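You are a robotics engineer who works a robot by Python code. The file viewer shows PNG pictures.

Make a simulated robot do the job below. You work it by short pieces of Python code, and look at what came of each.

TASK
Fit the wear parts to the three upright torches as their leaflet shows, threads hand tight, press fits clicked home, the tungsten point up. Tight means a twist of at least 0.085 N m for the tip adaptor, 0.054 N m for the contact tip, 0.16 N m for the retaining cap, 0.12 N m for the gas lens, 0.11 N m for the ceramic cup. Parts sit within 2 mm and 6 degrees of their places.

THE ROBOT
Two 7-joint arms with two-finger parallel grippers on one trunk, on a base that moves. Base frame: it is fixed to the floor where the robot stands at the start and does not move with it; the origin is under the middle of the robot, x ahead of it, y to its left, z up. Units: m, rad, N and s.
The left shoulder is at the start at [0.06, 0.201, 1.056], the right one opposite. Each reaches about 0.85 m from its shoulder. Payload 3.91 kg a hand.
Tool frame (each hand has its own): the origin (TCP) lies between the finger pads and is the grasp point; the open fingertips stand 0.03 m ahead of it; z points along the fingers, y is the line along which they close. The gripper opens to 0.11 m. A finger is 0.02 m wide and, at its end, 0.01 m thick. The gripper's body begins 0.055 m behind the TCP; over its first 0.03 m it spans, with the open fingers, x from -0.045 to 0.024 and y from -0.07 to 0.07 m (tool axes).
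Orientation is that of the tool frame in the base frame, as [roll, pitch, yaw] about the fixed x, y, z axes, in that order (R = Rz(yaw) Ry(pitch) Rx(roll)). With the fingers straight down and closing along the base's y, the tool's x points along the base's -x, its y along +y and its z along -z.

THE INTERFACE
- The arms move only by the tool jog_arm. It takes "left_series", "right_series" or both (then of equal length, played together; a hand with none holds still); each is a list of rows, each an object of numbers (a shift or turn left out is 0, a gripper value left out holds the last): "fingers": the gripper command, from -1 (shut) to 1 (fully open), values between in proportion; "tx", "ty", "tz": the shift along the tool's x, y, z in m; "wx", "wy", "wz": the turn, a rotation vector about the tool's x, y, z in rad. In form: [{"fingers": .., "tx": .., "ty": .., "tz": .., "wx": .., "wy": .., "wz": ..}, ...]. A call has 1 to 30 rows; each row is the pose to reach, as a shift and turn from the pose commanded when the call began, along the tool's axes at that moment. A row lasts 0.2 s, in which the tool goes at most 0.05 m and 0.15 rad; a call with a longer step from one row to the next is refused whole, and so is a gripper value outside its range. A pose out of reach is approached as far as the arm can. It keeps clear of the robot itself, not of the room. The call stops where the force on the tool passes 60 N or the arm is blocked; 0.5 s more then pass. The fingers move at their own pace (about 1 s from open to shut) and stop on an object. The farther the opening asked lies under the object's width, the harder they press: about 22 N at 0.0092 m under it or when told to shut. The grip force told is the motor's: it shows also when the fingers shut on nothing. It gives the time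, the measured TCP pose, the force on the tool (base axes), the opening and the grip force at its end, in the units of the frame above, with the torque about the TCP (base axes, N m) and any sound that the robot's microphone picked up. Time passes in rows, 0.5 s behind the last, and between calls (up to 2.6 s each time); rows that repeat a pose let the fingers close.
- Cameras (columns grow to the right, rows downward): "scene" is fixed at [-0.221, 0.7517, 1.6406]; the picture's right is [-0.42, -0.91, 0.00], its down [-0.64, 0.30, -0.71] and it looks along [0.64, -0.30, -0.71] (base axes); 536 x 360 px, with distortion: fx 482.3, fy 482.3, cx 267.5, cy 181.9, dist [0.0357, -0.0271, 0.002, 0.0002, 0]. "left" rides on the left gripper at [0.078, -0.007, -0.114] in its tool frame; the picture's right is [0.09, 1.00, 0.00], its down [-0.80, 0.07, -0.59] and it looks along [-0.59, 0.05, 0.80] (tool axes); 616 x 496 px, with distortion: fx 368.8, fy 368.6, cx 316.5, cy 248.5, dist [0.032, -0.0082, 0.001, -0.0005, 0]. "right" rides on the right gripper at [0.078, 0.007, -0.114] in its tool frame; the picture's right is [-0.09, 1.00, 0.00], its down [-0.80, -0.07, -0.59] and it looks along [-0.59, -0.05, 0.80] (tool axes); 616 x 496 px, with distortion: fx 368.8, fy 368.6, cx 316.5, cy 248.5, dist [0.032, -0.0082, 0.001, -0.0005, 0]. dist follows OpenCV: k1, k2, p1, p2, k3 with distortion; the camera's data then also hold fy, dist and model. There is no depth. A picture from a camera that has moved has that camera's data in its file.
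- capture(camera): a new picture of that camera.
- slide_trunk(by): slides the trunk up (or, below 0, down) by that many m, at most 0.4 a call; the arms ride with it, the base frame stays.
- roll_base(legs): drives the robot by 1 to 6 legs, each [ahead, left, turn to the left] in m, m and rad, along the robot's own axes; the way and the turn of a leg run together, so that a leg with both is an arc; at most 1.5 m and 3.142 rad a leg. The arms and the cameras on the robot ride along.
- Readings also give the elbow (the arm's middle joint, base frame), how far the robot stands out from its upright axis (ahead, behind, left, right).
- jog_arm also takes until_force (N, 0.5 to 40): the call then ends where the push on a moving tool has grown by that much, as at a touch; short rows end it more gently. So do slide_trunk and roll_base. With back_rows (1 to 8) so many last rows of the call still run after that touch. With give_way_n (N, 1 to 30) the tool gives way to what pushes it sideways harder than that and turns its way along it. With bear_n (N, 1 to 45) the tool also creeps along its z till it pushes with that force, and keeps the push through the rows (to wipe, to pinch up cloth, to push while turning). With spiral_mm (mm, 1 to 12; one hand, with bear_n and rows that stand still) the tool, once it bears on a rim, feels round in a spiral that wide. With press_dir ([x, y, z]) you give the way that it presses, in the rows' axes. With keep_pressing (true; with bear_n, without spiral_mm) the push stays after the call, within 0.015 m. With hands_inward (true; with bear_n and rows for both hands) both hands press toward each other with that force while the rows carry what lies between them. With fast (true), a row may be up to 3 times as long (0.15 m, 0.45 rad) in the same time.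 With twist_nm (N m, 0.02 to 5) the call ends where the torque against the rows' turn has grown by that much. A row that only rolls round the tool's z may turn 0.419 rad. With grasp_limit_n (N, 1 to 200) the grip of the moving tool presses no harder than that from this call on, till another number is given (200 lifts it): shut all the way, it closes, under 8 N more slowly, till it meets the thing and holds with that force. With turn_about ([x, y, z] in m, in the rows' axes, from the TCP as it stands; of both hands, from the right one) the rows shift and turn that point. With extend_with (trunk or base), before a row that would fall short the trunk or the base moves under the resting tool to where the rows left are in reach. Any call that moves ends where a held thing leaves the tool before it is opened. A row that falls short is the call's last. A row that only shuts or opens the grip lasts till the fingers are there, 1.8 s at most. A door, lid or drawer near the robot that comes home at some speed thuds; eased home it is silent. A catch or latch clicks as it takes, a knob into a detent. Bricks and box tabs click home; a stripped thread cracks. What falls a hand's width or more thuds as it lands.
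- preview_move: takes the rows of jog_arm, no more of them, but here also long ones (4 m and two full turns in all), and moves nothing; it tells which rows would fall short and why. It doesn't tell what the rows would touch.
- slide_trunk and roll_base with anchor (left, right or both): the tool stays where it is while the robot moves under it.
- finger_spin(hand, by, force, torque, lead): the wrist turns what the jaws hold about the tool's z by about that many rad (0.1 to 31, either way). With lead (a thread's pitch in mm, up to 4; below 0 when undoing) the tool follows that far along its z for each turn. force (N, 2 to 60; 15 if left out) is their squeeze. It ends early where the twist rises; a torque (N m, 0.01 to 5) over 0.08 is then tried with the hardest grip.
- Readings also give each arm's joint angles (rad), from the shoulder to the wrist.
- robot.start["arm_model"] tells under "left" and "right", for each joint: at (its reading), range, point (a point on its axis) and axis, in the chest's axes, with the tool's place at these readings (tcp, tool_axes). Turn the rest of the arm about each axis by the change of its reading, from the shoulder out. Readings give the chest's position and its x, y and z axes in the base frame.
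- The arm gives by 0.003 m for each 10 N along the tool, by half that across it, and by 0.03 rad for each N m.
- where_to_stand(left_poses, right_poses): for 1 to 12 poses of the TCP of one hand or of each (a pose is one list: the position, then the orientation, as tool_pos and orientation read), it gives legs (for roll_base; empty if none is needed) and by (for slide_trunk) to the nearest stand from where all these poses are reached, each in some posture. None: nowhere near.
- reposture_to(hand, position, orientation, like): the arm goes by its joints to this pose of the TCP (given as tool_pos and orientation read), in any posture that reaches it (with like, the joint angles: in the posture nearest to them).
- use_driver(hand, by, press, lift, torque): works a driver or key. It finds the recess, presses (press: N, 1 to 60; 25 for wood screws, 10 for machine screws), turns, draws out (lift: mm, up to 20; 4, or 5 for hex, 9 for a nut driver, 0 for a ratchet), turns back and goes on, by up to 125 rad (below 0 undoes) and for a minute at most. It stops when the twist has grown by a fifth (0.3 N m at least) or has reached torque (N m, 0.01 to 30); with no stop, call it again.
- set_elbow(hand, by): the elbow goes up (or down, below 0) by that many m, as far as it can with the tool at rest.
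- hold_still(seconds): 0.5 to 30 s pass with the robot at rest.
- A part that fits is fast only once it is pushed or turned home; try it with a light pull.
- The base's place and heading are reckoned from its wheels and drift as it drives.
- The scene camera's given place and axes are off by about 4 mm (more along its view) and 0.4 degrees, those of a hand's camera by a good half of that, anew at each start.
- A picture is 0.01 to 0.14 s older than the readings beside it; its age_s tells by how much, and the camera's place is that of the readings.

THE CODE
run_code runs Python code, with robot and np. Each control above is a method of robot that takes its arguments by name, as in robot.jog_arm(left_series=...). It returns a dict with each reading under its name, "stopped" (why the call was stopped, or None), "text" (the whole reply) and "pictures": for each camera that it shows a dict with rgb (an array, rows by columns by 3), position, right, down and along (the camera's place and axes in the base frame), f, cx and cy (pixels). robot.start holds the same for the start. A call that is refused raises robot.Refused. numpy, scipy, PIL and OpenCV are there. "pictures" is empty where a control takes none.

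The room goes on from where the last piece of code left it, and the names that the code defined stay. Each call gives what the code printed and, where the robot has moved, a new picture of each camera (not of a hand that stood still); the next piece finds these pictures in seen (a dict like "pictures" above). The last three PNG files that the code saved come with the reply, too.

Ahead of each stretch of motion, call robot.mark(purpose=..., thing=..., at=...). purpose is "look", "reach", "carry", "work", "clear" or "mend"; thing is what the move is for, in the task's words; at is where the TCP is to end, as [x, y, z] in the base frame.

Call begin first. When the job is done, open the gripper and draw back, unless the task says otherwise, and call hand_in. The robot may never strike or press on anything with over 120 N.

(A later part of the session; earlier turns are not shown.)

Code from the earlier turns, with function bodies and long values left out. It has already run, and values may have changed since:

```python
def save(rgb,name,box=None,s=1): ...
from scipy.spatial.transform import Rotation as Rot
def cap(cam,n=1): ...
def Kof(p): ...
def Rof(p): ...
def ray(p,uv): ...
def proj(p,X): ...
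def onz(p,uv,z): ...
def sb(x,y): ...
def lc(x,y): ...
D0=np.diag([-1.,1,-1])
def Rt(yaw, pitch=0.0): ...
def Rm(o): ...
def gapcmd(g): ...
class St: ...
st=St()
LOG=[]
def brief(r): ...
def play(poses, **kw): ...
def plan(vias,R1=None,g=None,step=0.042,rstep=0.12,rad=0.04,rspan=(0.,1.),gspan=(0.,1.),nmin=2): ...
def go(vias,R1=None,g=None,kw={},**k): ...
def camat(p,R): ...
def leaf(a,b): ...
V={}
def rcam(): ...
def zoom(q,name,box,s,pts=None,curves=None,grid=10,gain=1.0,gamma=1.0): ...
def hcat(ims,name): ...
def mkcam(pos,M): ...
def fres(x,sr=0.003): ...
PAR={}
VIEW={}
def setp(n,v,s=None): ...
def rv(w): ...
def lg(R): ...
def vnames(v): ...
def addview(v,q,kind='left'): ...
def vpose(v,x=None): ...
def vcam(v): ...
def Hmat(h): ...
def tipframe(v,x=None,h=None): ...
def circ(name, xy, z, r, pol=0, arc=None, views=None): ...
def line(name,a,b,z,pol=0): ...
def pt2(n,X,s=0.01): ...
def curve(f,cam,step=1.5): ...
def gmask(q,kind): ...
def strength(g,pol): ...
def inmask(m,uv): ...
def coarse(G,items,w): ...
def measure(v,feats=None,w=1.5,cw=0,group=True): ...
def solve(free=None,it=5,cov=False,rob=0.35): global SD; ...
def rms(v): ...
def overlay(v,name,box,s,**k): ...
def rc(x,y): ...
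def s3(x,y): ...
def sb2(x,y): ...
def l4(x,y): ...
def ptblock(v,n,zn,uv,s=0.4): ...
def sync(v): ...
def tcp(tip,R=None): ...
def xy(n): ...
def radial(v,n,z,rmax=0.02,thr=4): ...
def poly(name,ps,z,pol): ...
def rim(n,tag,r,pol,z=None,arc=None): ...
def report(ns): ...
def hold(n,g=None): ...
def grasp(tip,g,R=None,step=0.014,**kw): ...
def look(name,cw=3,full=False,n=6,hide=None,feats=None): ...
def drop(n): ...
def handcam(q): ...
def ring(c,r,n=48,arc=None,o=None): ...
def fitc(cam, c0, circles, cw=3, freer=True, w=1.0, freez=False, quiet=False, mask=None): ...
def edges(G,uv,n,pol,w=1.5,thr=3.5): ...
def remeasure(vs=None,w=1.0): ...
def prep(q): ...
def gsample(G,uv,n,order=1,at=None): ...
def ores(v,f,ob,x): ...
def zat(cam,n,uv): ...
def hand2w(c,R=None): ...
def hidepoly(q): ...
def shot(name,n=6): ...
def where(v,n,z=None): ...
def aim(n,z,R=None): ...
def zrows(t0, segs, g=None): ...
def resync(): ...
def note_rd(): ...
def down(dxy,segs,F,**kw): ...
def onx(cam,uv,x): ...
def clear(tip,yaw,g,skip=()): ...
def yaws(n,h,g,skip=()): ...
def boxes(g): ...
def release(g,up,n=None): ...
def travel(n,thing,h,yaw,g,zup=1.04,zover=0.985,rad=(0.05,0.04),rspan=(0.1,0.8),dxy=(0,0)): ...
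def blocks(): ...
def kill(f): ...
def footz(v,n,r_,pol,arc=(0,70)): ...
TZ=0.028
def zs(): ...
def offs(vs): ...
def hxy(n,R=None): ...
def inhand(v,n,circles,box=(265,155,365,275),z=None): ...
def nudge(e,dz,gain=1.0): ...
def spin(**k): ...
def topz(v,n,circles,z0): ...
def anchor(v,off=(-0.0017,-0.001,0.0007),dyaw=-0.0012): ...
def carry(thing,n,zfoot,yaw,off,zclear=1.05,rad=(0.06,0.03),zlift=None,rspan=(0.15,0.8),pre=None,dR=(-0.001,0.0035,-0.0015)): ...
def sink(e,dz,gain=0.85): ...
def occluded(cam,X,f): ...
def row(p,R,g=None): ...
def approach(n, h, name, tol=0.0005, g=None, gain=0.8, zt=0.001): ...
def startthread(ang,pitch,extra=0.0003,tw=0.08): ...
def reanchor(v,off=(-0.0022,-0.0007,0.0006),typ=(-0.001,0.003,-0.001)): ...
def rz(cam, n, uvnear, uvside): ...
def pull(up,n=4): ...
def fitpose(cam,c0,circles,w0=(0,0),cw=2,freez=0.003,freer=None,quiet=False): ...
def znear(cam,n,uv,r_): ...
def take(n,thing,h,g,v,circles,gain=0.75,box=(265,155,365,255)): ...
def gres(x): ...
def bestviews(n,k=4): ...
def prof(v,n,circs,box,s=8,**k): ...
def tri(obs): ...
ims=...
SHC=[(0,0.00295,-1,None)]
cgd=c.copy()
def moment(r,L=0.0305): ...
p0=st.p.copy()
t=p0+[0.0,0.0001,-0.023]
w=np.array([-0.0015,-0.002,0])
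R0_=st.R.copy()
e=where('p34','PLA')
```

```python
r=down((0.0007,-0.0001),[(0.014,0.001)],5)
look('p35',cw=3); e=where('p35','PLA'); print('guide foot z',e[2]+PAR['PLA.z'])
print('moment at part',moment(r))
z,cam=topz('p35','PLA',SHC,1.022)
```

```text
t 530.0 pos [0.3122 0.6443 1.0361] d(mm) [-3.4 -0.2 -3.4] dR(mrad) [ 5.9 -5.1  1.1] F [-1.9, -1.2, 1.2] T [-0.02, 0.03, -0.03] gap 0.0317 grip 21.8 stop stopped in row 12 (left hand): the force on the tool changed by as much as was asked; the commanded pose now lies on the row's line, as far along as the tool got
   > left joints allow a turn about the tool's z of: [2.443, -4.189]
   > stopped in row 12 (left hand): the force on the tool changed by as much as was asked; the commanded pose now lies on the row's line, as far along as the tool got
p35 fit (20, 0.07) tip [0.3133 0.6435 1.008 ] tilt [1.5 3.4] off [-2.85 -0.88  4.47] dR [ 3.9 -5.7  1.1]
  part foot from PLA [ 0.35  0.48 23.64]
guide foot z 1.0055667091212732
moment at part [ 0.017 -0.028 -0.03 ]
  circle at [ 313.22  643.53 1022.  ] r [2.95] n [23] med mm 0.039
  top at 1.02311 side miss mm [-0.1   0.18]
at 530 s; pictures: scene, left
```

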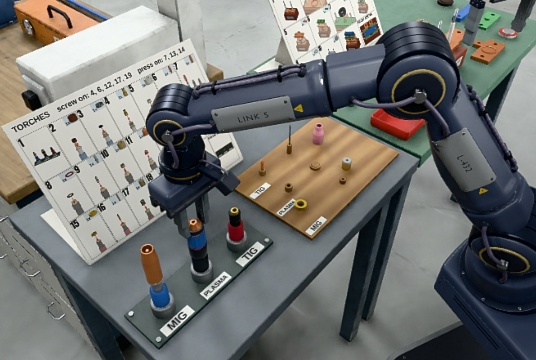

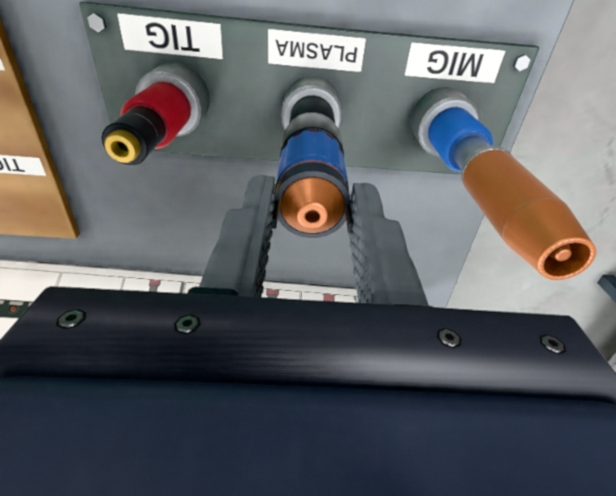

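```python
def heard(r): return [l for l in r['text'].split('\n') if l.startswith('heard')]
p0=st.p.copy()
r=play([(p0+[-0.0003,-0.0006,-d],st.R,None) for d in (0.002,0.0035,0.0035)]); print('moment',moment(r))
if not heard(r):
    r=play([(p0+[-0.0003,-0.0006,-d],st.R,None) for d in (0.005,0.0062,0.0062)]); print('moment',moment(r))
look('p36',cw=3); e=where('p36','PLA'); print('guide foot z',e[2]+PAR['PLA.z'])
fitc(handcam(V['p36']),[-0.0002,0,0.0141],SHC)
```

```text
t 530.7 pos [0.3121 0.6441 1.036 ] d(mm) [-3.9  0.3  7.9] dR(mrad) [ 8.1 -7.4  1.1] F [-1.0, 0.2, 6.5] T [0.03, 0.04, -0.03] gap 0.0317 grip 21.9 stop None
   > left joints allow a turn about the tool's z of: [2.443, -4.189]
moment [ 0.024  0.01  -0.03 ]
t 531.4 pos [0.3121 0.6441 1.036 ] d(mm) [-3.9  0.3 10.6] dR(mrad) [ 8.9 -9.2  1.1] F [-1.3, 0.9, 12.9] T [0.0, 0.09, 0.0] gap 0.0317 grip 21.8 stop None
   > left joints allow a turn about the tool's z of: [2.443, -4.189]
moment [-0.027  0.05   0.   ]
p36 fit (20, 0.066) tip [0.3133 0.6434 1.0079] tilt [4.6 9.9] off [-2.55 -0.42 10.58] dR [10.4 -8.8  1. ]
  part foot from PLA [ 0.35  0.36 23.55]
guide foot z 1.0054756252186021
  circle at [-0.1  0.1 14.1] r [2.95] n [23] med mm 0.027
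at 531 s; pictures: scene
```

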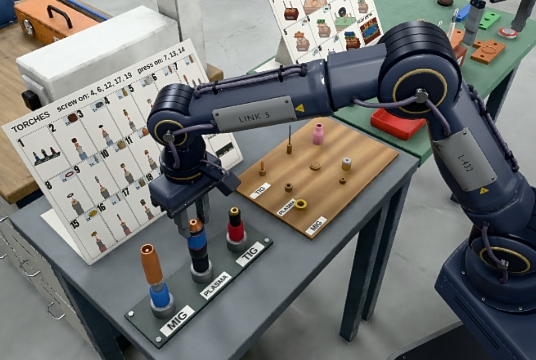

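```python
robot.mark(purpose='mend',thing='stand-off guide',at=st.p.tolist())
PRY0=(st.p.copy(),st.R.copy())
ax=st.R@D0@np.array([1.,0,0]); print(ax)
def tilted(a,dz=0.):
    w=ax*a; return (PRY0[0]+np.cross(w,[0,0,0.0325])+[0,0,dz],rv(w)@PRY0[1],None)
r=play([tilted(0.006),tilted(0.012,-0.0003),tilted(0.017,-0.0006),tilted(0.017,-0.0006)]); print('moment',moment(r))
look('p37',cw=3); e=where('p37','PLA'); print('guide foot z',e[2]+PAR['PLA.z'])
fitc(handcam(V['p37']),[-0.0002,0,0.0141],SHC)
zoom(V['p37'],'a.png',(240,100,390,260),6)
```

```text
[ 0.9137  0.4064 -0.004 ]
t 532.4 pos [0.3144 0.6419 1.0364] d(mm) [-1.8 -1.4 11.6] dR(mrad) [ 7.6 -6.5  1.1] F [-2.1, 1.7, 14.1] T [-0.13, -0.01, -0.04] gap 0.0317 grip 22.2 stop None
   > left joints allow a turn about the tool's z of: [2.443, -4.189]
moment [-0.182 -0.074 -0.04 ]
p37 fit (20, 0.078) tip [0.3134 0.6433 1.008 ] tilt [-3.8 21.1] off [-2.52 -0.47 11.19] dR [ 6.  -7.3  1.5]
  part foot from PLA [ 0.4   0.28 23.57]
guide foot z 1.0054961310873747
  circle at [-0.11  0.14 14.1 ] r [2.96] n [23] med mm 0.016
at 532 s; pictures: scene, a.png
```

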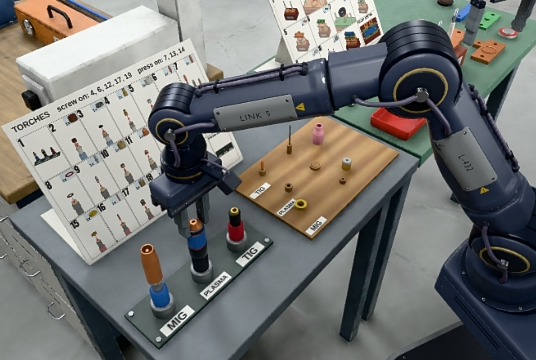

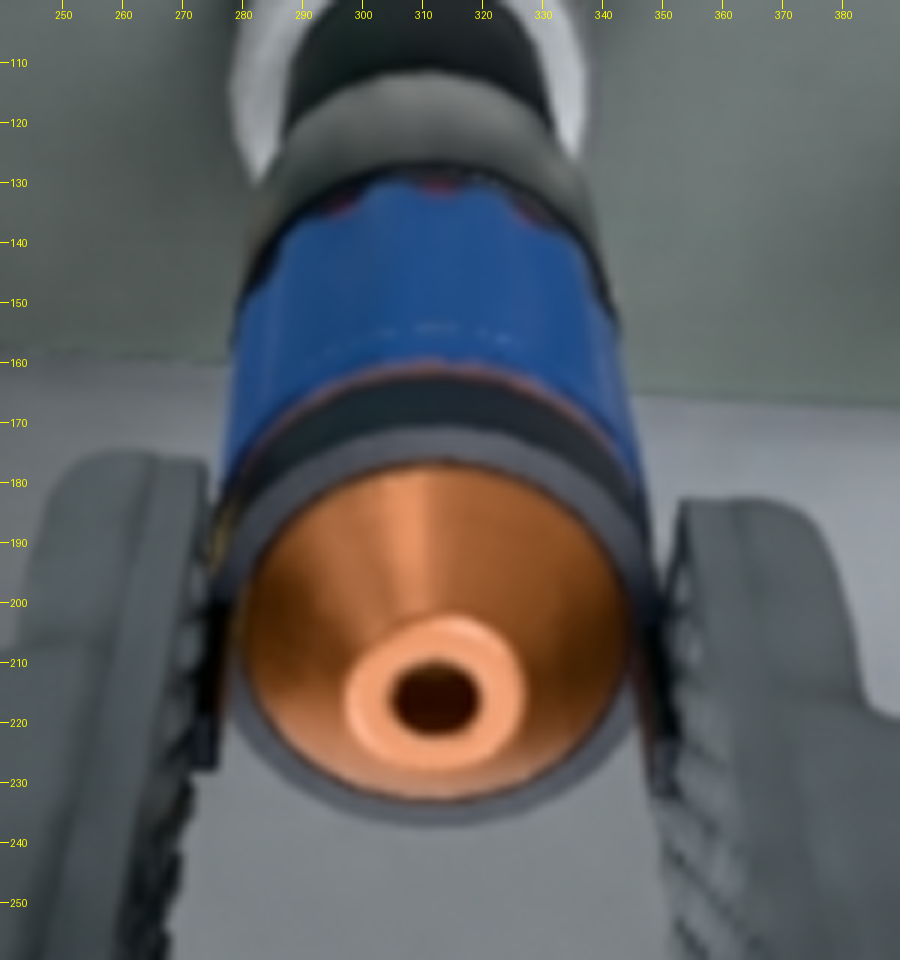

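```python
known=('time','left_','right_','trunk travel','robot x','stands out','chest','left joints')
for i,l in enumerate(LOG):
    if 305<l['time']<335 or l['time']>493:
        print(i,l['time'],l['left_tool_pos'],'F',l['left_contact_force'],'T',l['left_torque'],'gap',l['left_finger_gap'],[x[:28] for x in l['text'].split('\n') if not x.startswith(known) and x.strip()])
for v in VIEW:
    if v.startswith('m2'):
        p,R=tipframe(v); print(v,np.round((p-np.r_[xy('MIG'),0])*1e3,2),np.round(R[:2,2]*1e3,1),np.round((p-(VIEW[v]['q']['cmd'][0]+VIEW[v]['q']['cmd'][1][:,2]*TZ))*1e3,2))
print(LOG[-1]['text'])
```

```text
40 307.3 [0.5026, 0.2669, 0.9803] F [-0.9, -1.3, 0.3] T [-0.03, 0.04, 0.01] gap 0.0399 []
41 309.6 [0.5052, 0.2652, 0.9276] F [1.0, -0.3, 0.5] T [0.01, 0.03, -0.02] gap 0.0265 []
42 314.3 [0.2752, 0.7293, 1.0788] F [0.6, 0.3, -1.2] T [0.02, 0.02, -0.04] gap 0.0264 []
43 316.9 [0.2741, 0.7299, 1.0466] F [0.6, -0.3, -0.8] T [0.02, -0.01, -0.03] gap 0.0264 []
44 319.3 [0.2719, 0.7281, 1.037] F [-0.5, -0.9, -2.1] T [0.0, -0.03, 0.0] gap 0.0264 ['stopped in row 9 (left hand)']
45 321.0 [0.2722, 0.7281, 1.0367] F [-0.6, -1.0, -0.9] T [-0.04, 0.09, -0.01] gap 0.0264 ['stopped in row 6 (left hand)']
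46 321.3 [0.2723, 0.7282, 1.0367] F [-3.5, 0.3, -3.7] T [0.0, 0.2, -0.03] gap 0.0264 []
47 324.9 [0.2732, 0.7284, 1.0229] F [-0.8, 0.2, 10.9] T [-0.04, 0.08, 0.0] gap 0.0264 ['heard: snap']
48 326.0 [0.2732, 0.7284, 1.0229] F [2.0, 3.5, -6.2] T [0.15, -0.02, 0.02] gap 0.0264 []
49 327.8 [0.2743, 0.7289, 1.0232] F [0.8, 0.4, 0.0] T [-0.04, 0.01, 0.0] gap 0.0406 []
50 332.6 [0.5864, 0.2095, 0.9163] F [-0.2, -0.6, 0.2] T [0.02, 0.01, 0.02] gap 0.0419 []
87 493.2 [0.3138, 0.6427, 1.0528] F [0.3, -0.5, -0.1] T [0.01, -0.02, -0.03] gap 0.0262 []
88 494.1 [0.3132, 0.6428, 1.0451] F [0.6, -0.1, -0.3] T [-0.02, -0.01, 0.0] gap 0.0262 []
89 496.8 [0.3136, 0.6439, 1.036] F [-1.0, -0.4, 0.7] T [-0.04, 0.03, 0.03] gap 0.0262 ['heard: snap', 'stopped in row 11 (left hand']
90 497.6 [0.3135, 0.6438, 1.0359] F [-2.8, -1.3, 11.9] T [-0.08, 0.06, 0.02] gap 0.0262 []
91 498.7 [0.3135, 0.6438, 1.036] F [-0.4, 1.3, -7.2] T [0.07, 0.01, -0.01] gap 0.0262 []
92 500.4 [0.3118, 0.6432, 1.036] F [-0.4, 0.4, -0.7] T [-0.04, -0.01, 0.01] gap 0.0361 []
93 504.2 [0.4603, 0.1853, 0.9318] F [0.3, -0.1, -0.2] T [-0.03, 0.0, -0.01] gap 0.0441 []
94 506.3 [0.461, 0.1831, 0.901] F [-0.3, -0.6, -0.3] T [0.0, 0.0, 0.01] gap 0.0441 []
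95 507.2 [0.4612, 0.1832, 0.9005] F [-0.3, -0.3, -0.7] T [0.02, -0.01, -0.01] gap 0.0317 []
96 512.0 [0.3133, 0.6434, 1.0595] F [0.2, 0.2, -0.7] T [-0.01, 0.0, 0.0] gap 0.0317 []
97 513.0 [0.3135, 0.6424, 1.0471] F [-0.5, 0.5, -0.6] T [0.02, -0.01, 0.01] gap 0.0317 []
98 516.5 [0.3125, 0.642, 1.0367] F [1.5, 1.7, -0.6] T [0.06, 0.02, -0.02] gap 0.0317 ['heard: snap', 'stopped in row 15 (left hand']
99 517.3 [0.3124, 0.6419, 1.0366] F [1.1, 1.2, 8.3] T [0.01, 0.1, -0.04] gap 0.0317 ['heard: pop']
100 518.2 [0.312, 0.642, 1.0375] F [0.0, -0.5, -0.1] T [0.02, -0.03, 0.0] gap 0.0317 []
101 519.3 [0.3112, 0.6424, 1.0458] F [-0.9, 0.0, 0.4] T [-0.01, 0.02, 0.0] gap 0.0317 []
102 522.4 [0.313, 0.6412, 1.036] F [-0.2, 0.0, 2.3] T [-0.01, -0.01, 0.03] gap 0.0317 ['stopped in row 13 (left hand']
103 523.5 [0.3129, 0.6411, 1.0359] F [-0.3, 0.8, 10.2] T [-0.04, -0.03, 0.01] gap 0.0317 []
104 524.5 [0.3138, 0.6413, 1.0385] F [-0.6, 2.6, -1.9] T [0.09, 0.0, 0.0] gap 0.0317 []
105 525.8 [0.3119, 0.6431, 1.0671] F [-1.0, 0.5, -0.6] T [-0.03, -0.02, 0.01] gap 0.0317 []
106 527.1 [0.312, 0.6424, 1.044] F [0.2, 1.2, -0.5] T [-0.01, 0.0, 0.01] gap 0.0317 []
107 530.0 [0.3122, 0.6443, 1.0361] F [-1.9, -1.2, 1.2] T [-0.02, 0.03, -0.03] gap 0.0317 ['stopped in row 12 (left hand']
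108 530.7 [0.3121, 0.6441, 1.036] F [-1.0, 0.2, 6.5] T [0.03, 0.04, -0.03] gap 0.0317 []
109 531.4 [0.3121, 0.6441, 1.036] F [-1.3, 0.9, 12.9] T [0.0, 0.09, 0.0] gap 0.0317 []
110 532.4 [0.3144, 0.6419, 1.0364] F [-2.1, 1.7, 14.1] T [-0.13, -0.01, -0.04] gap 0.0317 []
m2 [  1.43   0.94 990.7 ] [-4.  -1.3] [-1.89 -0.77 -0.44]
m20 [  -0.34    0.21 1020.72] [-1.6 -9.4] [-3.63  1.23  2.98]
m21 [  -0.14    0.04 1019.7 ] [-13.7  -3.6] [-2.23 -0.86  0.87]
m22 [   1.52   -0.17 1050.37] [2.9 4.4] [-1.11 -0.87  2.27]
m23 [  -0.29   -0.22 1018.09] [2.8 4. ] [-1.47 -1.12  1.  ]
m24 [  -1.47   -0.35 1007.24] [3.3 2.3] [-2.75 -1.26 -0.26]
m25 [  -1.3    -0.32 1007.  ] [0.1 3.1] [-3.79 -1.43 -0.2 ]
m26 [  -1.23   -0.35 1006.98] [-1.   2.9] [-3.72 -1.46 -1.82]
m27 [ -0.05   0.14 995.04] [5.2 9.2] [-1.74 -0.87  6.84]
m28 [ -0.06   0.13 995.08] [5.3 8.5] [-1.75 -0.88 -2.62]
time: 532.4
left_tool_pos: [0.3144, 0.6419, 1.0364]
left_orientation: [3.119, 0.005, -2.722]
left_contact_force: [-2.1, 1.7, 14.1]
left_torque: [-0.13, -0.01, -0.04]
left_finger_gap: 0.0317
left_gripper_force: 22.2
left_joint angles: [0.611, 0.386, -0.499, 1.194, -0.005, 1.283, -0.627]
left_elbow: [0.1634, 0.3787, 1.3251]
right_tool_pos: [0.3774, -0.0002, 1.2103]
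right_orientation: [-3.14, -0.003, 3.141]
right_contact_force: [-0.2, 0.4, -0.2]
right_torque: [0.01, 0.0, 0.01]
right_finger_gap: 0.1101
right_gripper_force: 0.1
right_joint angles: [-0.506, 0.435, 0.408, 1.292, -0.386, 1.724, 0.899]
right_elbow: [0.1847, -0.2428, 1.3665]
left joints allow a turn about the tool's z of: [2.443, -4.189]
trunk travel left (down, up): [-0.5, 0.09]
robot x, y, heading: [-0.0008, -0.0028, 0.002]
stands out: [0.43, 0.287, 0.703, 0.319]
chest position: [0.0003, -0.0, 1.0563]
chest axes: [[1.0, 0.0, -0.0007], [0.0, 1.0, -0.0003], [0.0007, 0.0003, 1.0]]
at 532 s; pictures: none, as the robot has not moved
```

```python
cam=vcam('gd1')
print('tray corner',onz(cam,(124,143),zs()),'tray edge pts',onz(cam,(365,0),zs()),onz(cam,(196,232),zs()))
for zt_ in (0.857,0.862): print('table corner',onz(cam,(25,67),zt_),onz(cam,(115,0),zt_),onz(cam,(190,255),zt_))
for z in (0.87,0.89,0.91): print('red tray',z,onz(cam,(60,205),z),onz(cam,(160,290),z),onz(cam,(0,235),z))
print({k:round(v,4) for k,v in PAR.items() if '.' not in k})
print(list(V.keys()))
qs=robot.capture(camera='scene'); print(qs.keys())
ims=[zoom(V['R0'],None,(0,0,616,496),1.5,grid=50),zoom(V['L0'],None,(0,0,616,496),1.5,grid=50)]
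hcat(ims,'a.png')
print(robot.start['arm_model']['right'])
```

```text
tray corner [0.4453 0.0958 0.8692] tray edge pts [0.392  0.2095 0.8692] [0.4981 0.1181 0.8692]
table corner [0.4134 0.0577 0.857 ] [0.3896 0.107  0.857 ] [0.5235 0.1054 0.857 ]
table corner [0.4126 0.0612 0.862 ] [0.3894 0.1092 0.862 ] [0.5198 0.1076 0.862 ]
red tray 0.87 [0.4774 0.0513 0.87  ] [0.5407 0.0858 0.87  ] [0.495  0.0106 0.87  ]
red tray 0.89 [0.4665 0.067  0.89  ] [0.5226 0.0975 0.89  ] [0.4821 0.0309 0.89  ]
red tray 0.91 [0.4556 0.0827 0.91  ] [0.5045 0.1092 0.91  ] [0.4692 0.0513 0.91  ]
{'tipz': np.float64(0.0286), 'fw': np.float64(0.0095), 'zt': np.float64(0.8685), 'zp': np.float64(0.8693), 'zl': np.float64(0.8693), 'fd': np.float64(0.0009)}
['leaf1', 'leaf2', 'ins1', 'ins2', 'ins3', 'c1', 'm1', 'm2', 'm3', 'm4', 'sp1', 'sp2', 'sp3', 'm5', 'm6', 'ad1', 'ad2', 'm7', 'm7b', 'm8', 'm9', 'm10', 'm11', 'm12', 'df1', 'df2', 'm13', 'm14', 'm15', 'tp1', 'tp2', 'tp3', 'm16', 'm17', 'm18', 'm19', 'm20', 'm21', 'nz1', 'nz2', 'm22', 'm23', 'm24', 'm25', 'm26', 'm27', 'm28', 'or1', 'or2', 'or3', 'p1', 'p2', 'p3', 'p4', 'p5', 'el1', 'el2', 'el3', 'p6', 'p7', 'p8', 'sw1', 'sw1g', 'p9', 'p10', 'p11', 'pn1', 'pn2', 'pn3', 'p12', 'p13', 'cp1', 'cp1g', 'p14', 'p15', 'p16', 'p17', 'tmp', 'p18', 'sh1', 'sh2', 'sh3', 'p19', 'p20', 'p21', 'p22', 'p23', 'gd1', 'gd2', 'gd3', 'p24', 'p25', 'p26', 'p27', 'p28', 'p29', 'p30', 'p31', 'p32', 'p33', 'p34', 'p35', 'p36', 'p37']
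dict_keys(['stopped', 'text', 'taken', 'pictures'])
Traceback (most recent call last):
  File "code131", line 8, in <module>
    ims=[zoom(V['R0'],None,(0,0,616,496),1.5,grid=50),zoom(V['L0'],None,(0,0,616,496),1.5,grid=50)]
              ~^^^^^^
KeyError: 'R0'
at 532 s; pictures: none, as the robot has not moved
```

```python
qr=robot.capture(camera='right')['pictures']['right']; zoom(qr,'a.png',(0,0,616,496),2,grid=50)
print(robot.start['arm_model']['right'])
RR=Rm(LOG[-1]['right_orientation']); pR=np.array(LOG[-1]['right_tool_pos']); print(RR,pR, D0)
print(np.round(Rt(90,65),3))
```

```text
{'at': [-0.50737, 0.43406, 0.40945, 1.29137, -0.38554, 1.72543, 0.89972], 'range': [[-2.25147, 2.25147], [-1.46608, 2.05949], [-2.56563, 2.56563], [0.03491, 2.6529], [-2.86234, 2.86234], [-2.00713, 2.00713], [-3.00197, 3.00197]], 'point': [[0.0591, -0.1468, -0.151], [0.059, -0.2021, 0.0002], [0.0962, -0.2142, 0.0937], [0.183, -0.2425, 0.312], [0.2443, -0.1653, 0.3275], [0.3747, -0.0012, 0.3604], [0.3747, -0.0011, 0.2904]], 'axis': [[0.0009, 0.3435, -0.9392], [-0.4861, 0.8209, 0.2998], [0.3668, -0.1197, 0.9226], [-0.7618, 0.5307, 0.3717], [0.6145, 0.7735, 0.1551], [-0.783, 0.622, 0.0002], [0.0005, 0.001, -1.0]], 'slides': [False, False, False, False, False, False, False], 'tcp': [0.3748, -0.001, 0.1554], 'tool_axes': [[-1.0, 0.0002, -0.0005], [0.0002, 1.0, 0.001], [0.0005, 0.001, -1.0]]}
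[[-1.      0.0006 -0.003 ]
 [ 0.0006  1.     -0.0016]
 [ 0.003  -0.0016 -1.    ]] [ 0.3774 -0.0002  1.2103] [[-1.  0.  0.]
 [ 0.  1.  0.]
 [ 0.  0. -1.]]
[[-0.    -1.     0.   ]
 [-0.423  0.     0.906]
 [-0.906  0.    -0.423]]
at 532 s; pictures: a.png
```

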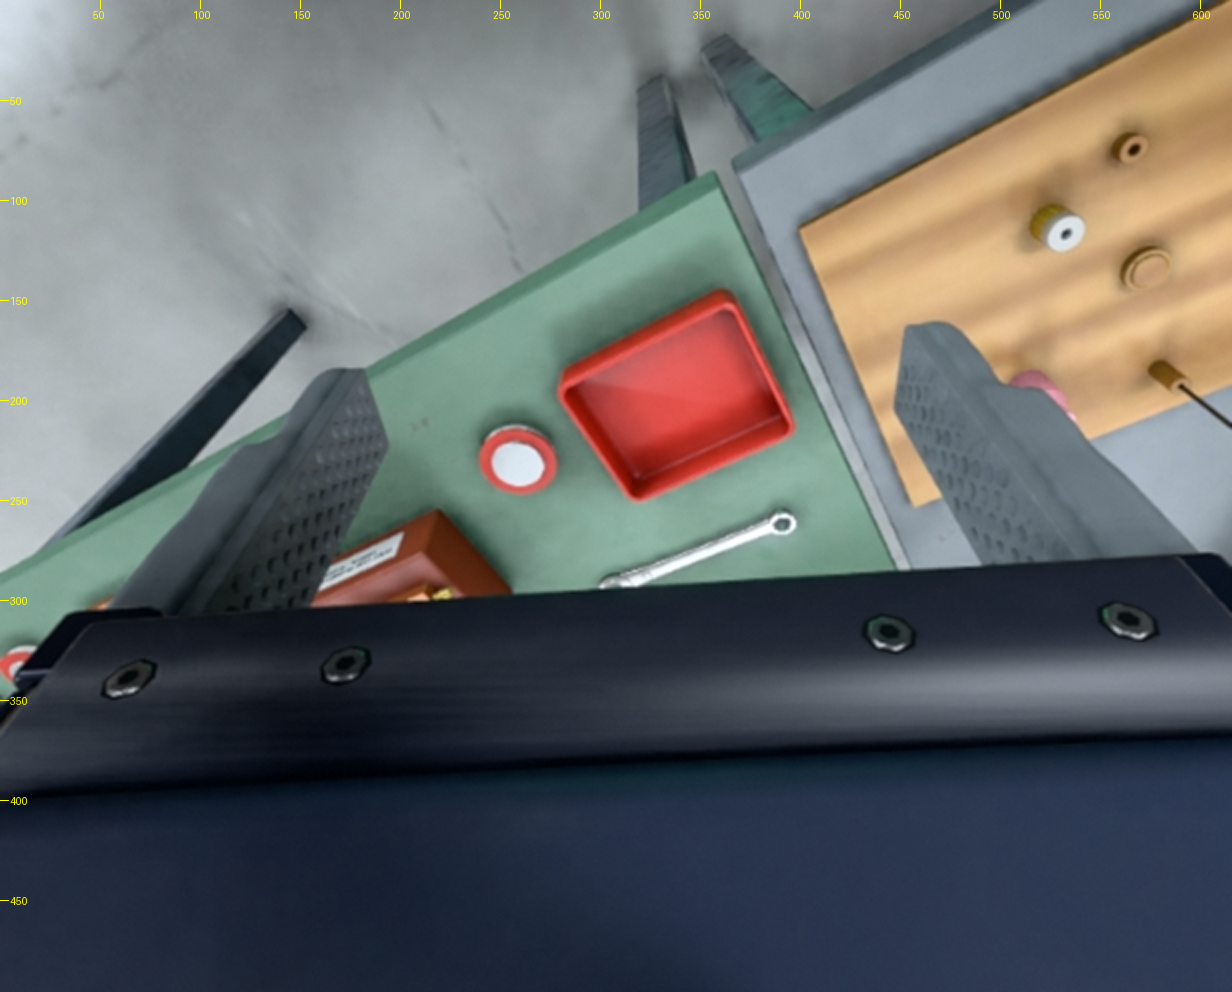

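```python
def rowR(p,R,p0,R0,g=None):
    t=R0.T@(np.array(p)-p0); w=Rot.from_matrix(R0.T@R).as_rotvec()
    d=dict(tx=float(t[0]),ty=float(t[1]),tz=float(t[2]),wx=float(w[0]),wy=float(w[1]),wz=float(w[2]))
    if g is not None: d['fingers']=g
    return d
tc=np.array([0.4453,0.0958]); u=np.array([0.392,0.2095])-tc; u/=np.linalg.norm(u); nrm=np.array([u[1],-u[0]]); print(u,nrm)
SPOT=tc+u*0.06+nrm*0.028; print('spot',SPOT,'to lens',np.linalg.norm(SPOT-xy('lens')))
def rpose(yaw,el,back=0.,up=0.):
    R=Rt(yaw,90-el); d=np.array([np.cos(np.radians(yaw)),np.sin(np.radians(yaw)),0])
    edge=np.r_[SPOT,zs()+0.0187+up]+d*(0.002-back)
    return edge-R[:,0]*0.0095-R[:,2]*TZ,R
for yw_,el in ((45,16),(60,16),(75,18)):
    Rl=Rt(yw_); tl=np.r_[SPOT,zs()+0.0045+TZ]
    L=[row(st.p+[0,0,0.05],st.R),row(tl+[0,0,0.1],Rl),row(tl,Rl),row(tl,Rl),row(tl,Rl),row(tl,Rl)]
    Rr=[{}, {}, {}]+[rowR(*rpose(yw_,el,b,u_),pR,RR,-1) for b,u_ in ((0.09,0.05),(0.04,0.005),(0,0))]
    Rr[0]=Rr[1]=Rr[2]=dict(tx=0.,ty=0.,tz=0.)
    try:
        r_=robot.preview_move(left_series=L,right_series=Rr); print(yw_,el,r_['text'])
    except Exception as ex: print(ex)
```

```text
[-0.4245  0.9054] [0.9054 0.4245]
spot [0.4452 0.162 ] to lens 0.07873641156842802
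45 16 every row is in reach
60 16 every row is in reach
75 18 every row is in reach
at 532 s; pictures: scene
```

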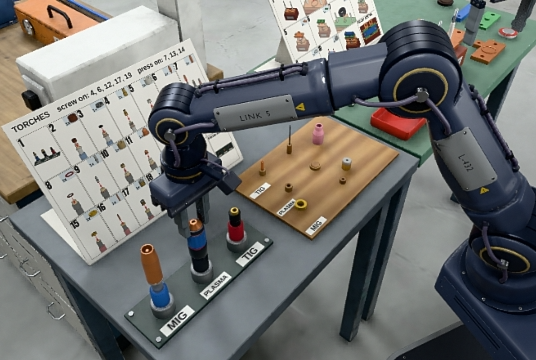

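```python
print(tri([('gd1',(35,228)),('gd3',(3,262))]))
o,d=ray(qr,(367,151)); o2,d2=ray(vcam('gd1'),(35,228)); A=np.zeros((3,3)); b=np.zeros(3)
for oo,dd in((o,d),(o2,d2)): P=np.eye(3)-np.outer(dd,dd); A+=P; b+=P@oo
print('red rim corner',np.linalg.solve(A,b))
YW=45
st.held=(np.array([cgd[0],cgd[1],-0.00247-0.002]),[(0,0.0106,0.0161)])
st.off=np.array([-2.8,-0.6,3.6])*1e-3
Rl=Rt(YW); t=tcp(np.r_[SPOT,zs()+0.006]-Rl@D0@st.held[0],Rl)
robot.mark(purpose='mend',thing='stand-off guide',at=t.tolist())
up=[(PRY0[0]+[0,0,z],PRY0[1],None) for z in (0.004,0.010,0.018)]
sp,sR=st.p.copy(),st.R.copy(); st.p,st.R=up[-1][0],up[-1][1]
a=st.p.copy(); a[2]=1.06+TZ; b=t.copy(); b[2]=0.98+TZ
ps=plan([a,b,t],Rl,rad=(0.035,0.05),rspan=(0.12,0.8))
st.p,st.R=sp,sR
r=play(up+ps)
look('sx1',cw=7); p,R=tipframe('sx1'); print('foot',p+R@D0@st.held[0]-np.r_[SPOT,zs()])
overlay('sx1','a.png',(0,0,616,330),1.8,grid=50)
```

```text
(array([0.4994, 0.0207, 0.8575]), [array([1. , 0.6]), array([-1.1, -0.6])])
red rim corner [0.4747 0.0541 0.895 ]
t 537.6 pos [0.4455 0.1616 0.9069] d(mm) [-2.7 -1.1  2.8] dR(mrad) [ 6.8 -1.7 -4.8] F [0.1, 0.7, -0.1] T [-0.03, 0.01, -0.01] gap 0.0317 grip 22.0 stop None
   > left joints allow a turn about the tool's z of: [4.712, -2.618]
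sx1 fit (2, 0.094) tip [0.4456 0.1619 0.878 ] tilt [2.4 5.4] off [-2.61 -0.81  1.91] dR [ 5.4 -2.4 -3.4]
foot [ 0.0002 -0.0002  0.0043]
at 538 s; pictures: scene, left, a.png
```

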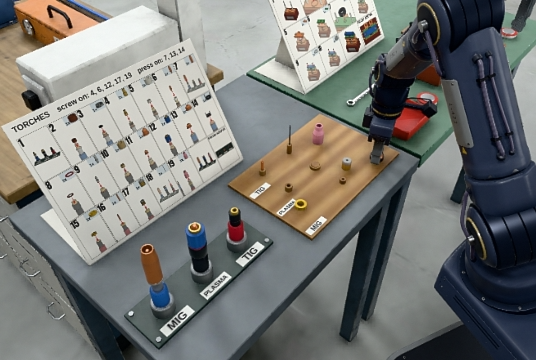

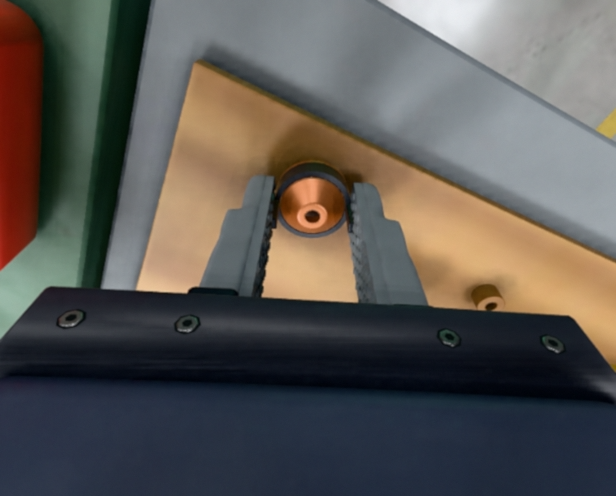

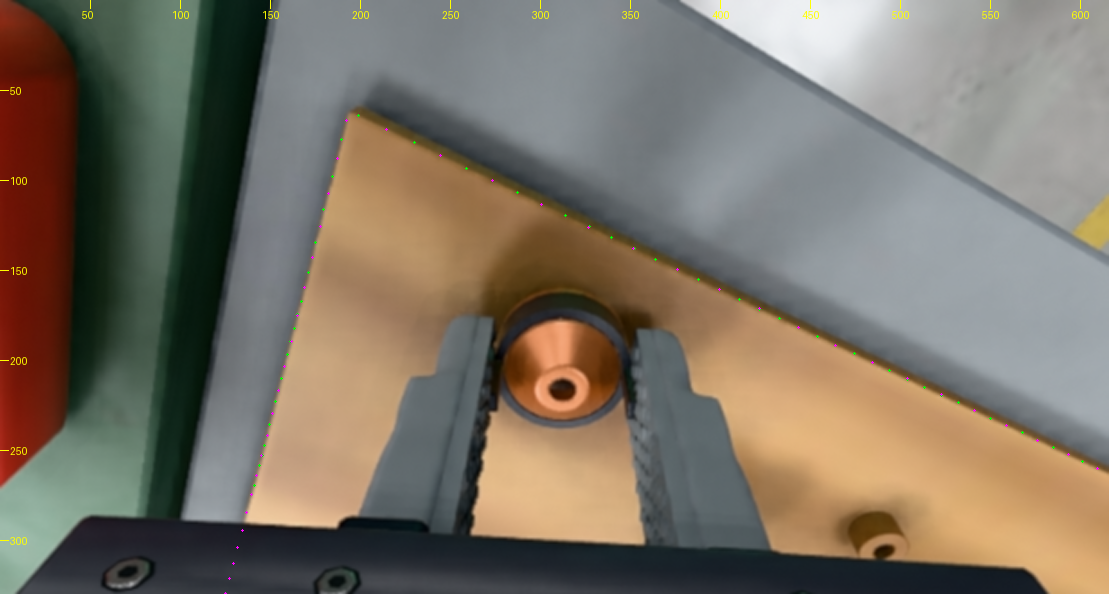

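```python
r=down((0,0),[(0.008,0.001)],2)
look('sx2',cw=3); p,R=tipframe('sx2'); print('foot',p+R@D0@st.held[0]-np.r_[SPOT,zs()])
PL,RL=p.copy(),R.copy()
def boxpts(b,s=0.008):
    g=[np.linspace(b[2*i],b[2*i+1],max(2,int((b[2*i+1]-b[2*i])/s)+1)) for i in range(3)]
    return np.stack(np.meshgrid(*g),-1).reshape(-1,3)
def cylpts(r_,z0,z1):
    a=np.arange(24)*np.pi/12; return np.array([[r_*np.cos(t),r_*np.sin(t),z] for t in a for z in np.arange(z0,z1,0.01)])
def rightpts(g):
    return dict(fing=boxpts((-0.011,0.011,-g/2-0.0155,g/2+0.0155,-0.055,0.029)),body=boxpts((-0.045,0.024,-0.07,0.07,-0.09,-0.055)),wrist=cylpts(0.05,-0.26,-0.09),cam=boxpts((0.024,0.105,-0.03,0.03,-0.155,-0.095)))
LB=dict(body=(-0.024,0.045,-0.07,0.07,0.081,0.115),wrist=(-0.05,0.05,-0.05,0.05,0.115,0.3),cam=(-0.105,-0.024,-0.03,0.03,0.12,0.18))
def bdist(P,b):
    lo=np.array(b[::2]); hi=np.array(b[1::2]); return np.linalg.norm(np.maximum(0,np.maximum(lo-P,P-hi)),axis=1).min()
def rclear(p,R,g):
    out={}
    for k,P in rightpts(g).items():
        W=p+P@R.T; H=(W-PL)@RL@D0
        for kk,b in LB.items(): out[k+'-L'+kk]=bdist(H,b)
        s=(W[:,:2]-[0.413,0.06])@nrm; out[k+'-table']=np.hypot(np.maximum(0,-s),np.maximum(0,W[:,2]-0.87)).min()
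        T=np.c_[(W[:,:2]-[0.4747,0.0541])@nrm,(W[:,:2]-[0.4747,0.0541])@u,W[:,2]]; out[k+'-red']=bdist(T,(-0.012,0.11,-0.14,0.012,0.85,0.897))
    k=min(out,key=out.get); return round(out[k]*1e3),k
EL=16
print('final',rclear(*rpose(YW,EL),0.0),rpose(YW,EL)[0])
def rpath(n=26):
    p1,R1=rpose(YW,EL,0.045,0.006); W0=pR-RR[:,2]*0.205; W3=p1-R1[:,2]*0.205
    W1=np.array([0.33,-0.10,1.25]); W2=W3+np.array([-0.02,-0.10,0.03])
    w=lg(R1@RR.T); k=np.arange(n)+.5; v=np.minimum(1,np.minimum(k/2.2,(n-k)/3.5)); f=np.cumsum(v)/v.sum(); out=[]
    for x in f:
        W=(1-x)**3*W0+3*(1-x)**2*x*W1+3*(1-x)*x*x*W2+x**3*W3; R=rv(w*np.clip((x-0.05)/0.9,0,1))@RR
        out.append((W+R[:,2]*0.205,R,0.11*(1-min(1,x/0.5))))
    return out
RP=rpath()
for i,(p,R,g) in enumerate(RP): print(i,np.round(p,3),rclear(p,R,g),round(np.linalg.norm(p-(RP[i-1][0] if i else pR)),3),round(np.linalg.norm(lg(R@(RP[i-1][1] if i else RR).T)),3))
print(robot.preview_move(right_series=[rowR(p,R,pR,RR,g/0.055-1) for p,R,g in RP])['text'])
```

```text
t 539.5 pos [0.4449 0.1609 0.9023] d(mm) [-3.3 -1.8 -1.8] dR(mrad) [ 6.8 -1.7 -4.8] F [0.4, 0.5, -0.8] T [0.03, -0.02, -0.01] gap 0.0317 grip 21.9 stop stopped in row 7 (left hand): the force on the tool changed by as much as was asked; the commanded pose now lies on the row's line, as far along as the tool got
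   > left joints allow a turn about the tool's z of: [4.712, -2.618]
   > stopped in row 7 (left hand): the force on the tool changed by as much as was asked; the commanded pose now lies on the row's line, as far along as the tool got
sx2 fit (2, 0.095) tip [0.4457 0.162  0.8736] tilt [3.6 5.3] off [-2.47 -0.71  2.1 ] dR [ 5.3 -3.6 -3.3]
foot [ 0.0003 -0.0001 -0.0001]
final (13, 'wrist-Lcam') [0.4294 0.1462 0.9048]
0 [ 0.376 -0.003  1.205] (57, 'fing-Lwrist') 0.006 0.0
1 [ 0.372 -0.012  1.19 ] (69, 'fing-Lwrist') 0.018 0.0
2 [ 0.374 -0.02   1.168] (72, 'body-Lwrist') 0.024 0.053
3 [ 0.378 -0.025  1.146] (64, 'body-Lwrist') 0.023 0.071
4 [ 0.382 -0.029  1.124] (61, 'body-Lwrist') 0.023 0.071
5 [ 0.386 -0.032  1.102] (54, 'fing-Lcam') 0.022 0.071
6 [ 0.389 -0.034  1.081] (54, 'fing-Lcam') 0.021 0.071
7 [ 0.392 -0.034  1.061] (58, 'fing-Lcam') 0.021 0.071
8 [ 0.394 -0.034  1.041] (62, 'fing-Lcam') 0.02 0.071
9 [ 0.395 -0.032  1.023] (56, 'body-Lcam') 0.019 0.071
10 [ 0.397 -0.028  1.005] (46, 'body-Lcam') 0.018 0.071
11 [ 0.398 -0.024  0.989] (36, 'body-Lcam') 0.017 0.071
12 [ 0.398 -0.019  0.974] (33, 'body-Lcam') 0.016 0.071
13 [ 0.399 -0.012  0.96 ] (33, 'body-Lcam') 0.015 0.071
14 [ 0.399 -0.004  0.948] (34, 'body-Lcam') 0.014 0.071
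15 [0.398 0.005 0.937] (35, 'body-Lcam') 0.014 0.071
16 [0.398 0.015 0.928] (34, 'fing-table') 0.013 0.071
17 [0.398 0.026 0.921] (26, 'fing-table') 0.013 0.071
18 [0.397 0.038 0.916] (21, 'fing-table') 0.013 0.071
19 [0.396 0.052 0.913] (19, 'fing-table') 0.014 0.071
20 [0.396 0.066 0.912] (19, 'fing-table') 0.014 0.071
21 [0.396 0.082 0.913] (22, 'fing-table') 0.016 0.071
22 [0.395 0.098 0.916] (23, 'body-Lcam') 0.017 0.071
23 [0.396 0.107 0.913] (23, 'body-Lcam') 0.01 0.009
24 [0.397 0.113 0.911] (23, 'fing-table') 0.006 0.0
25 [0.398 0.114 0.911] (22, 'fing-table') 0.002 0.0
every row is in reach
at 540 s; pictures: scene, left
```

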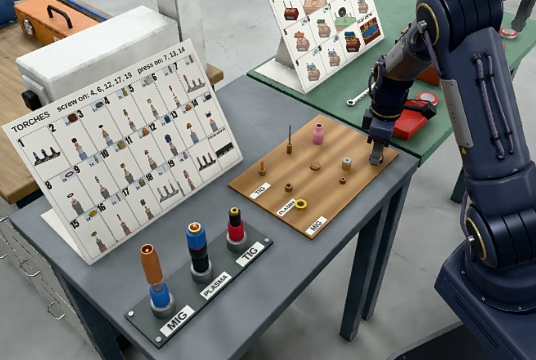

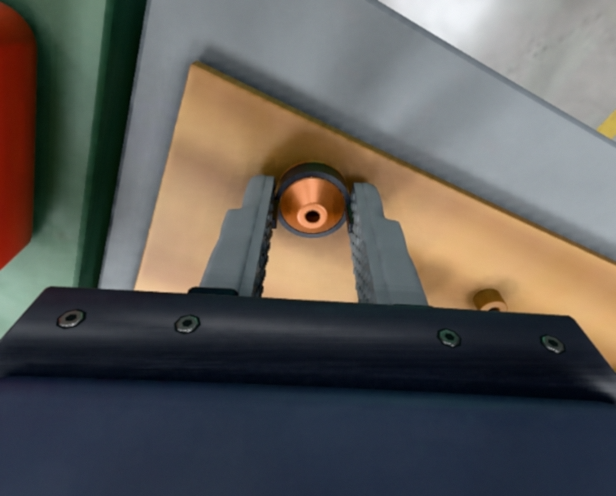

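```python
class S: pass
sr=S(); sr.p=pR.copy(); sr.R=RR.copy(); RHOME=(pR.copy(),RR.copy())
def playR(poses,**kw):
    r=robot.jog_arm(right_series=[rowR(p,R,sr.p,sr.R,None if g is None else max(-1.,min(1.,g/0.055-1))) for p,R,g in poses],**kw)
    st.r=r; LOG.append({k:v for k,v in r.items() if k!='pictures'})
    if not r['stopped']: sr.p=np.array(poses[-1][0]); sr.R=poses[-1][1]
    p=np.array(r['right_tool_pos']); R=Rm(r['right_orientation'])
    print('RIGHT pos',p,'d',np.round((p-sr.p)*1e3,1),'dR',np.round(lg(R@sr.R.T)*1e3,1),'F',r['right_contact_force'],'gap',r['right_finger_gap'],'elbow',r['right_elbow'],'chest',r.get('chest position'))
    brief(r); return r
robot.mark(purpose='mend',thing='shield',at=RP[-1][0].tolist())
r=playR(RP)
q=shot('sx3',4); zoom(q,'a.png',(150,0,470,300),3.5,grid=20)
```

```text
RIGHT pos [0.3976 0.1161 0.9106] d [ 0.   1.7 -0.2] dR [-2.5  3.9  1.6] F [-0.8, 0.4, 0.6] gap 0.0 elbow [0.1288, 0.0748, 1.2327] chest [0.0017, 0.001, 1.057]
t 546.6 pos [0.4454 0.1622 0.9026] d(mm) [-2.8 -0.5  3.1] dR(mrad) [ 4.7 -1.  -3.8] F [-0.2, 0.0, -0.6] T [0.02, -0.01, -0.03] gap 0.0317 grip 22.3 stop None
   > right joints allow a turn about the tool's z of: [5.061, -0.524]
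at 547 s; pictures: scene, right, a.png
```

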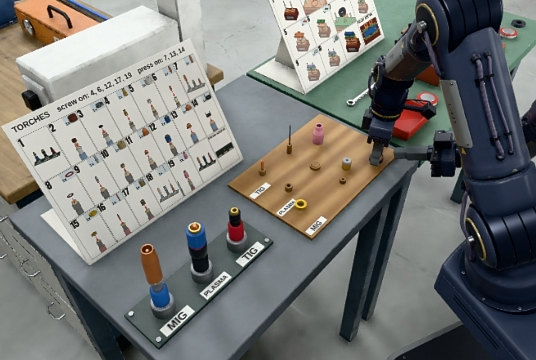

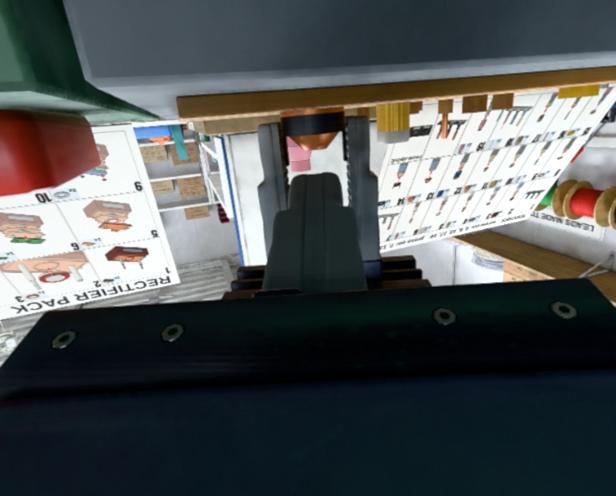

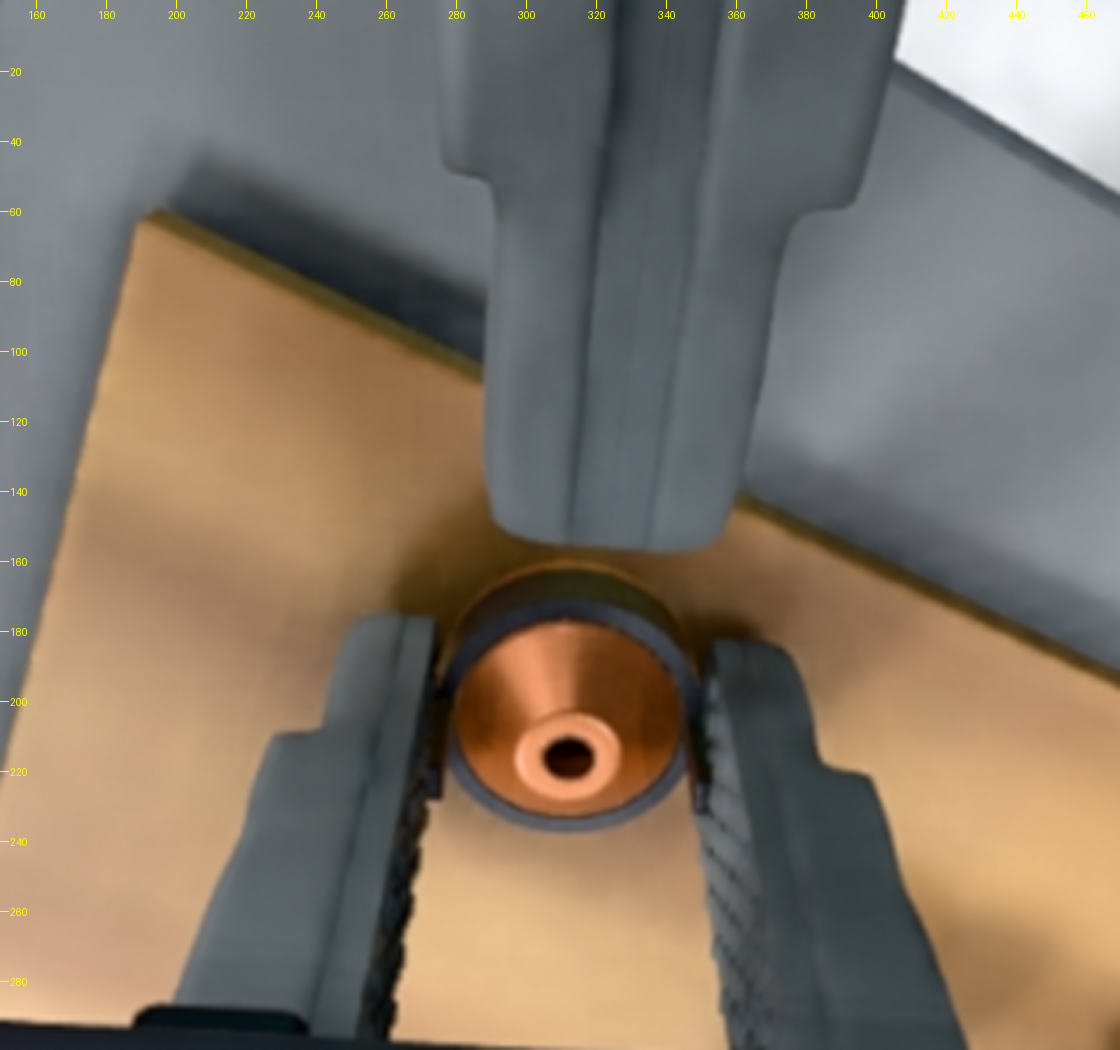

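```python
hc=handcam(V['sx3'])
for z in (0.034,0.0385,0.043):
    print(z,[np.round(onz(hc,uv,z)*1e3,1) for uv in ((324,157),(289,130),(364,135))],[np.round(onz(hc,uv,z+0.007)*1e3,1) for uv in ((276,44),(394,55))])
qr2=seen['right']; zoom(qr2,'a.png',(240,90,400,240),6)
# shield top as the right camera sees it, against the plane of the left hand's measure
print(proj(qr2,np.r_[SPOT,zs()+0.0187]),proj(qr2,np.r_[SPOT,zs()]))
```

```text
0.034 [array([-33.6,   1.2,  34. ]), array([-41. ,  -9.9,  34. ]), array([-41.4,  12.3,  34. ])] [array([-63.7, -13.5,  41. ]), array([-63.8,  15.2,  41. ])]
0.0385 [array([-35.5,   0.9,  38.5]), array([-42.5,  -9.7,  38.5]), array([-42.9,  11.6,  38.5])] [array([-64.3, -13.2,  45.5]), array([-64.4,  14.3,  45.5])]
0.043 [array([-37.3,   0.6,  43. ]), array([-44.1,  -9.5,  43. ]), array([-44.4,  10.8,  43. ])] [array([-65. , -12.8,  50. ]), array([-65. ,  13.3,  50. ])]
[[315.2656 153.6427]] [[311.9468 115.3376]]
at 547 s; pictures: a.png
```

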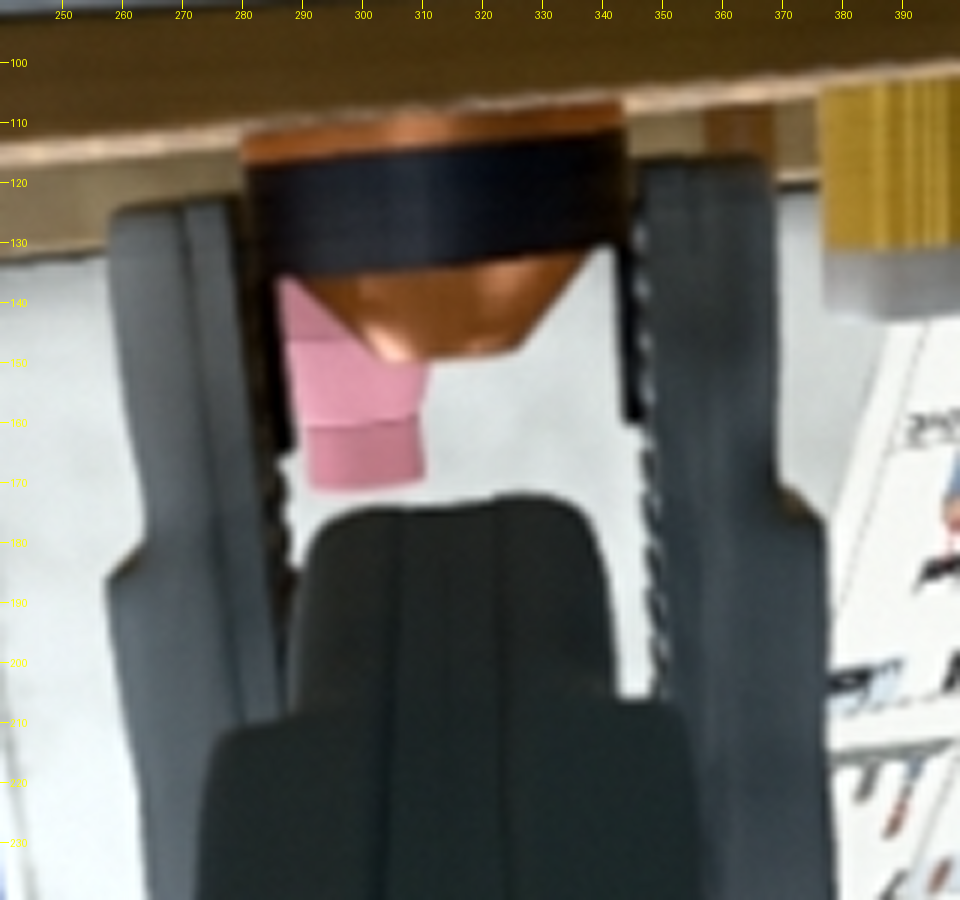

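```python
ex=np.array([np.cos(np.radians(YW)),np.sin(np.radians(YW)),0]); ey=np.array([-ex[1],ex[0],0])
t=sr.p+ex*0.041-ey*0.0007-[0,0,0.002]; p0=sr.p.copy()
robot.mark(purpose='mend',thing='shield',at=(t-[0,0,0.005]).tolist())
r=playR([(p0+(t-p0)*f,sr.R,None) for f in (0.12,0.3,0.5,0.7,0.87,0.97,1.0)],until_force=4)
q=shot('sx4',4); qr2=robot.capture(camera='right')['pictures']['right']
hcat([zoom(q,None,(220,90,410,290),4.5,grid=20),zoom(qr2,None,(230,90,400,290),4.5,grid=20)],'a.png')
```

```text
RIGHT pos [0.4271 0.1435 0.9091] d [0.  0.6 0.3] dR [-2.9  3.5  0.7] F [-1.6, -0.9, 0.1] gap 0.0 elbow [0.1372, 0.0773, 1.2297] chest [0.0026, 0.0015, 1.0565]
t 548.9 pos [0.4455 0.1623 0.9027] d(mm) [-2.7 -0.4  3.2] dR(mrad) [ 4.7 -1.  -3.8] F [0.0, 0.1, -0.7] T [0.02, -0.01, 0.0] gap 0.0317 grip 22.1 stop None
   > right joints allow a turn about the tool's z of: [5.061, -0.524]
at 549 s; pictures: scene, right, a.png
```

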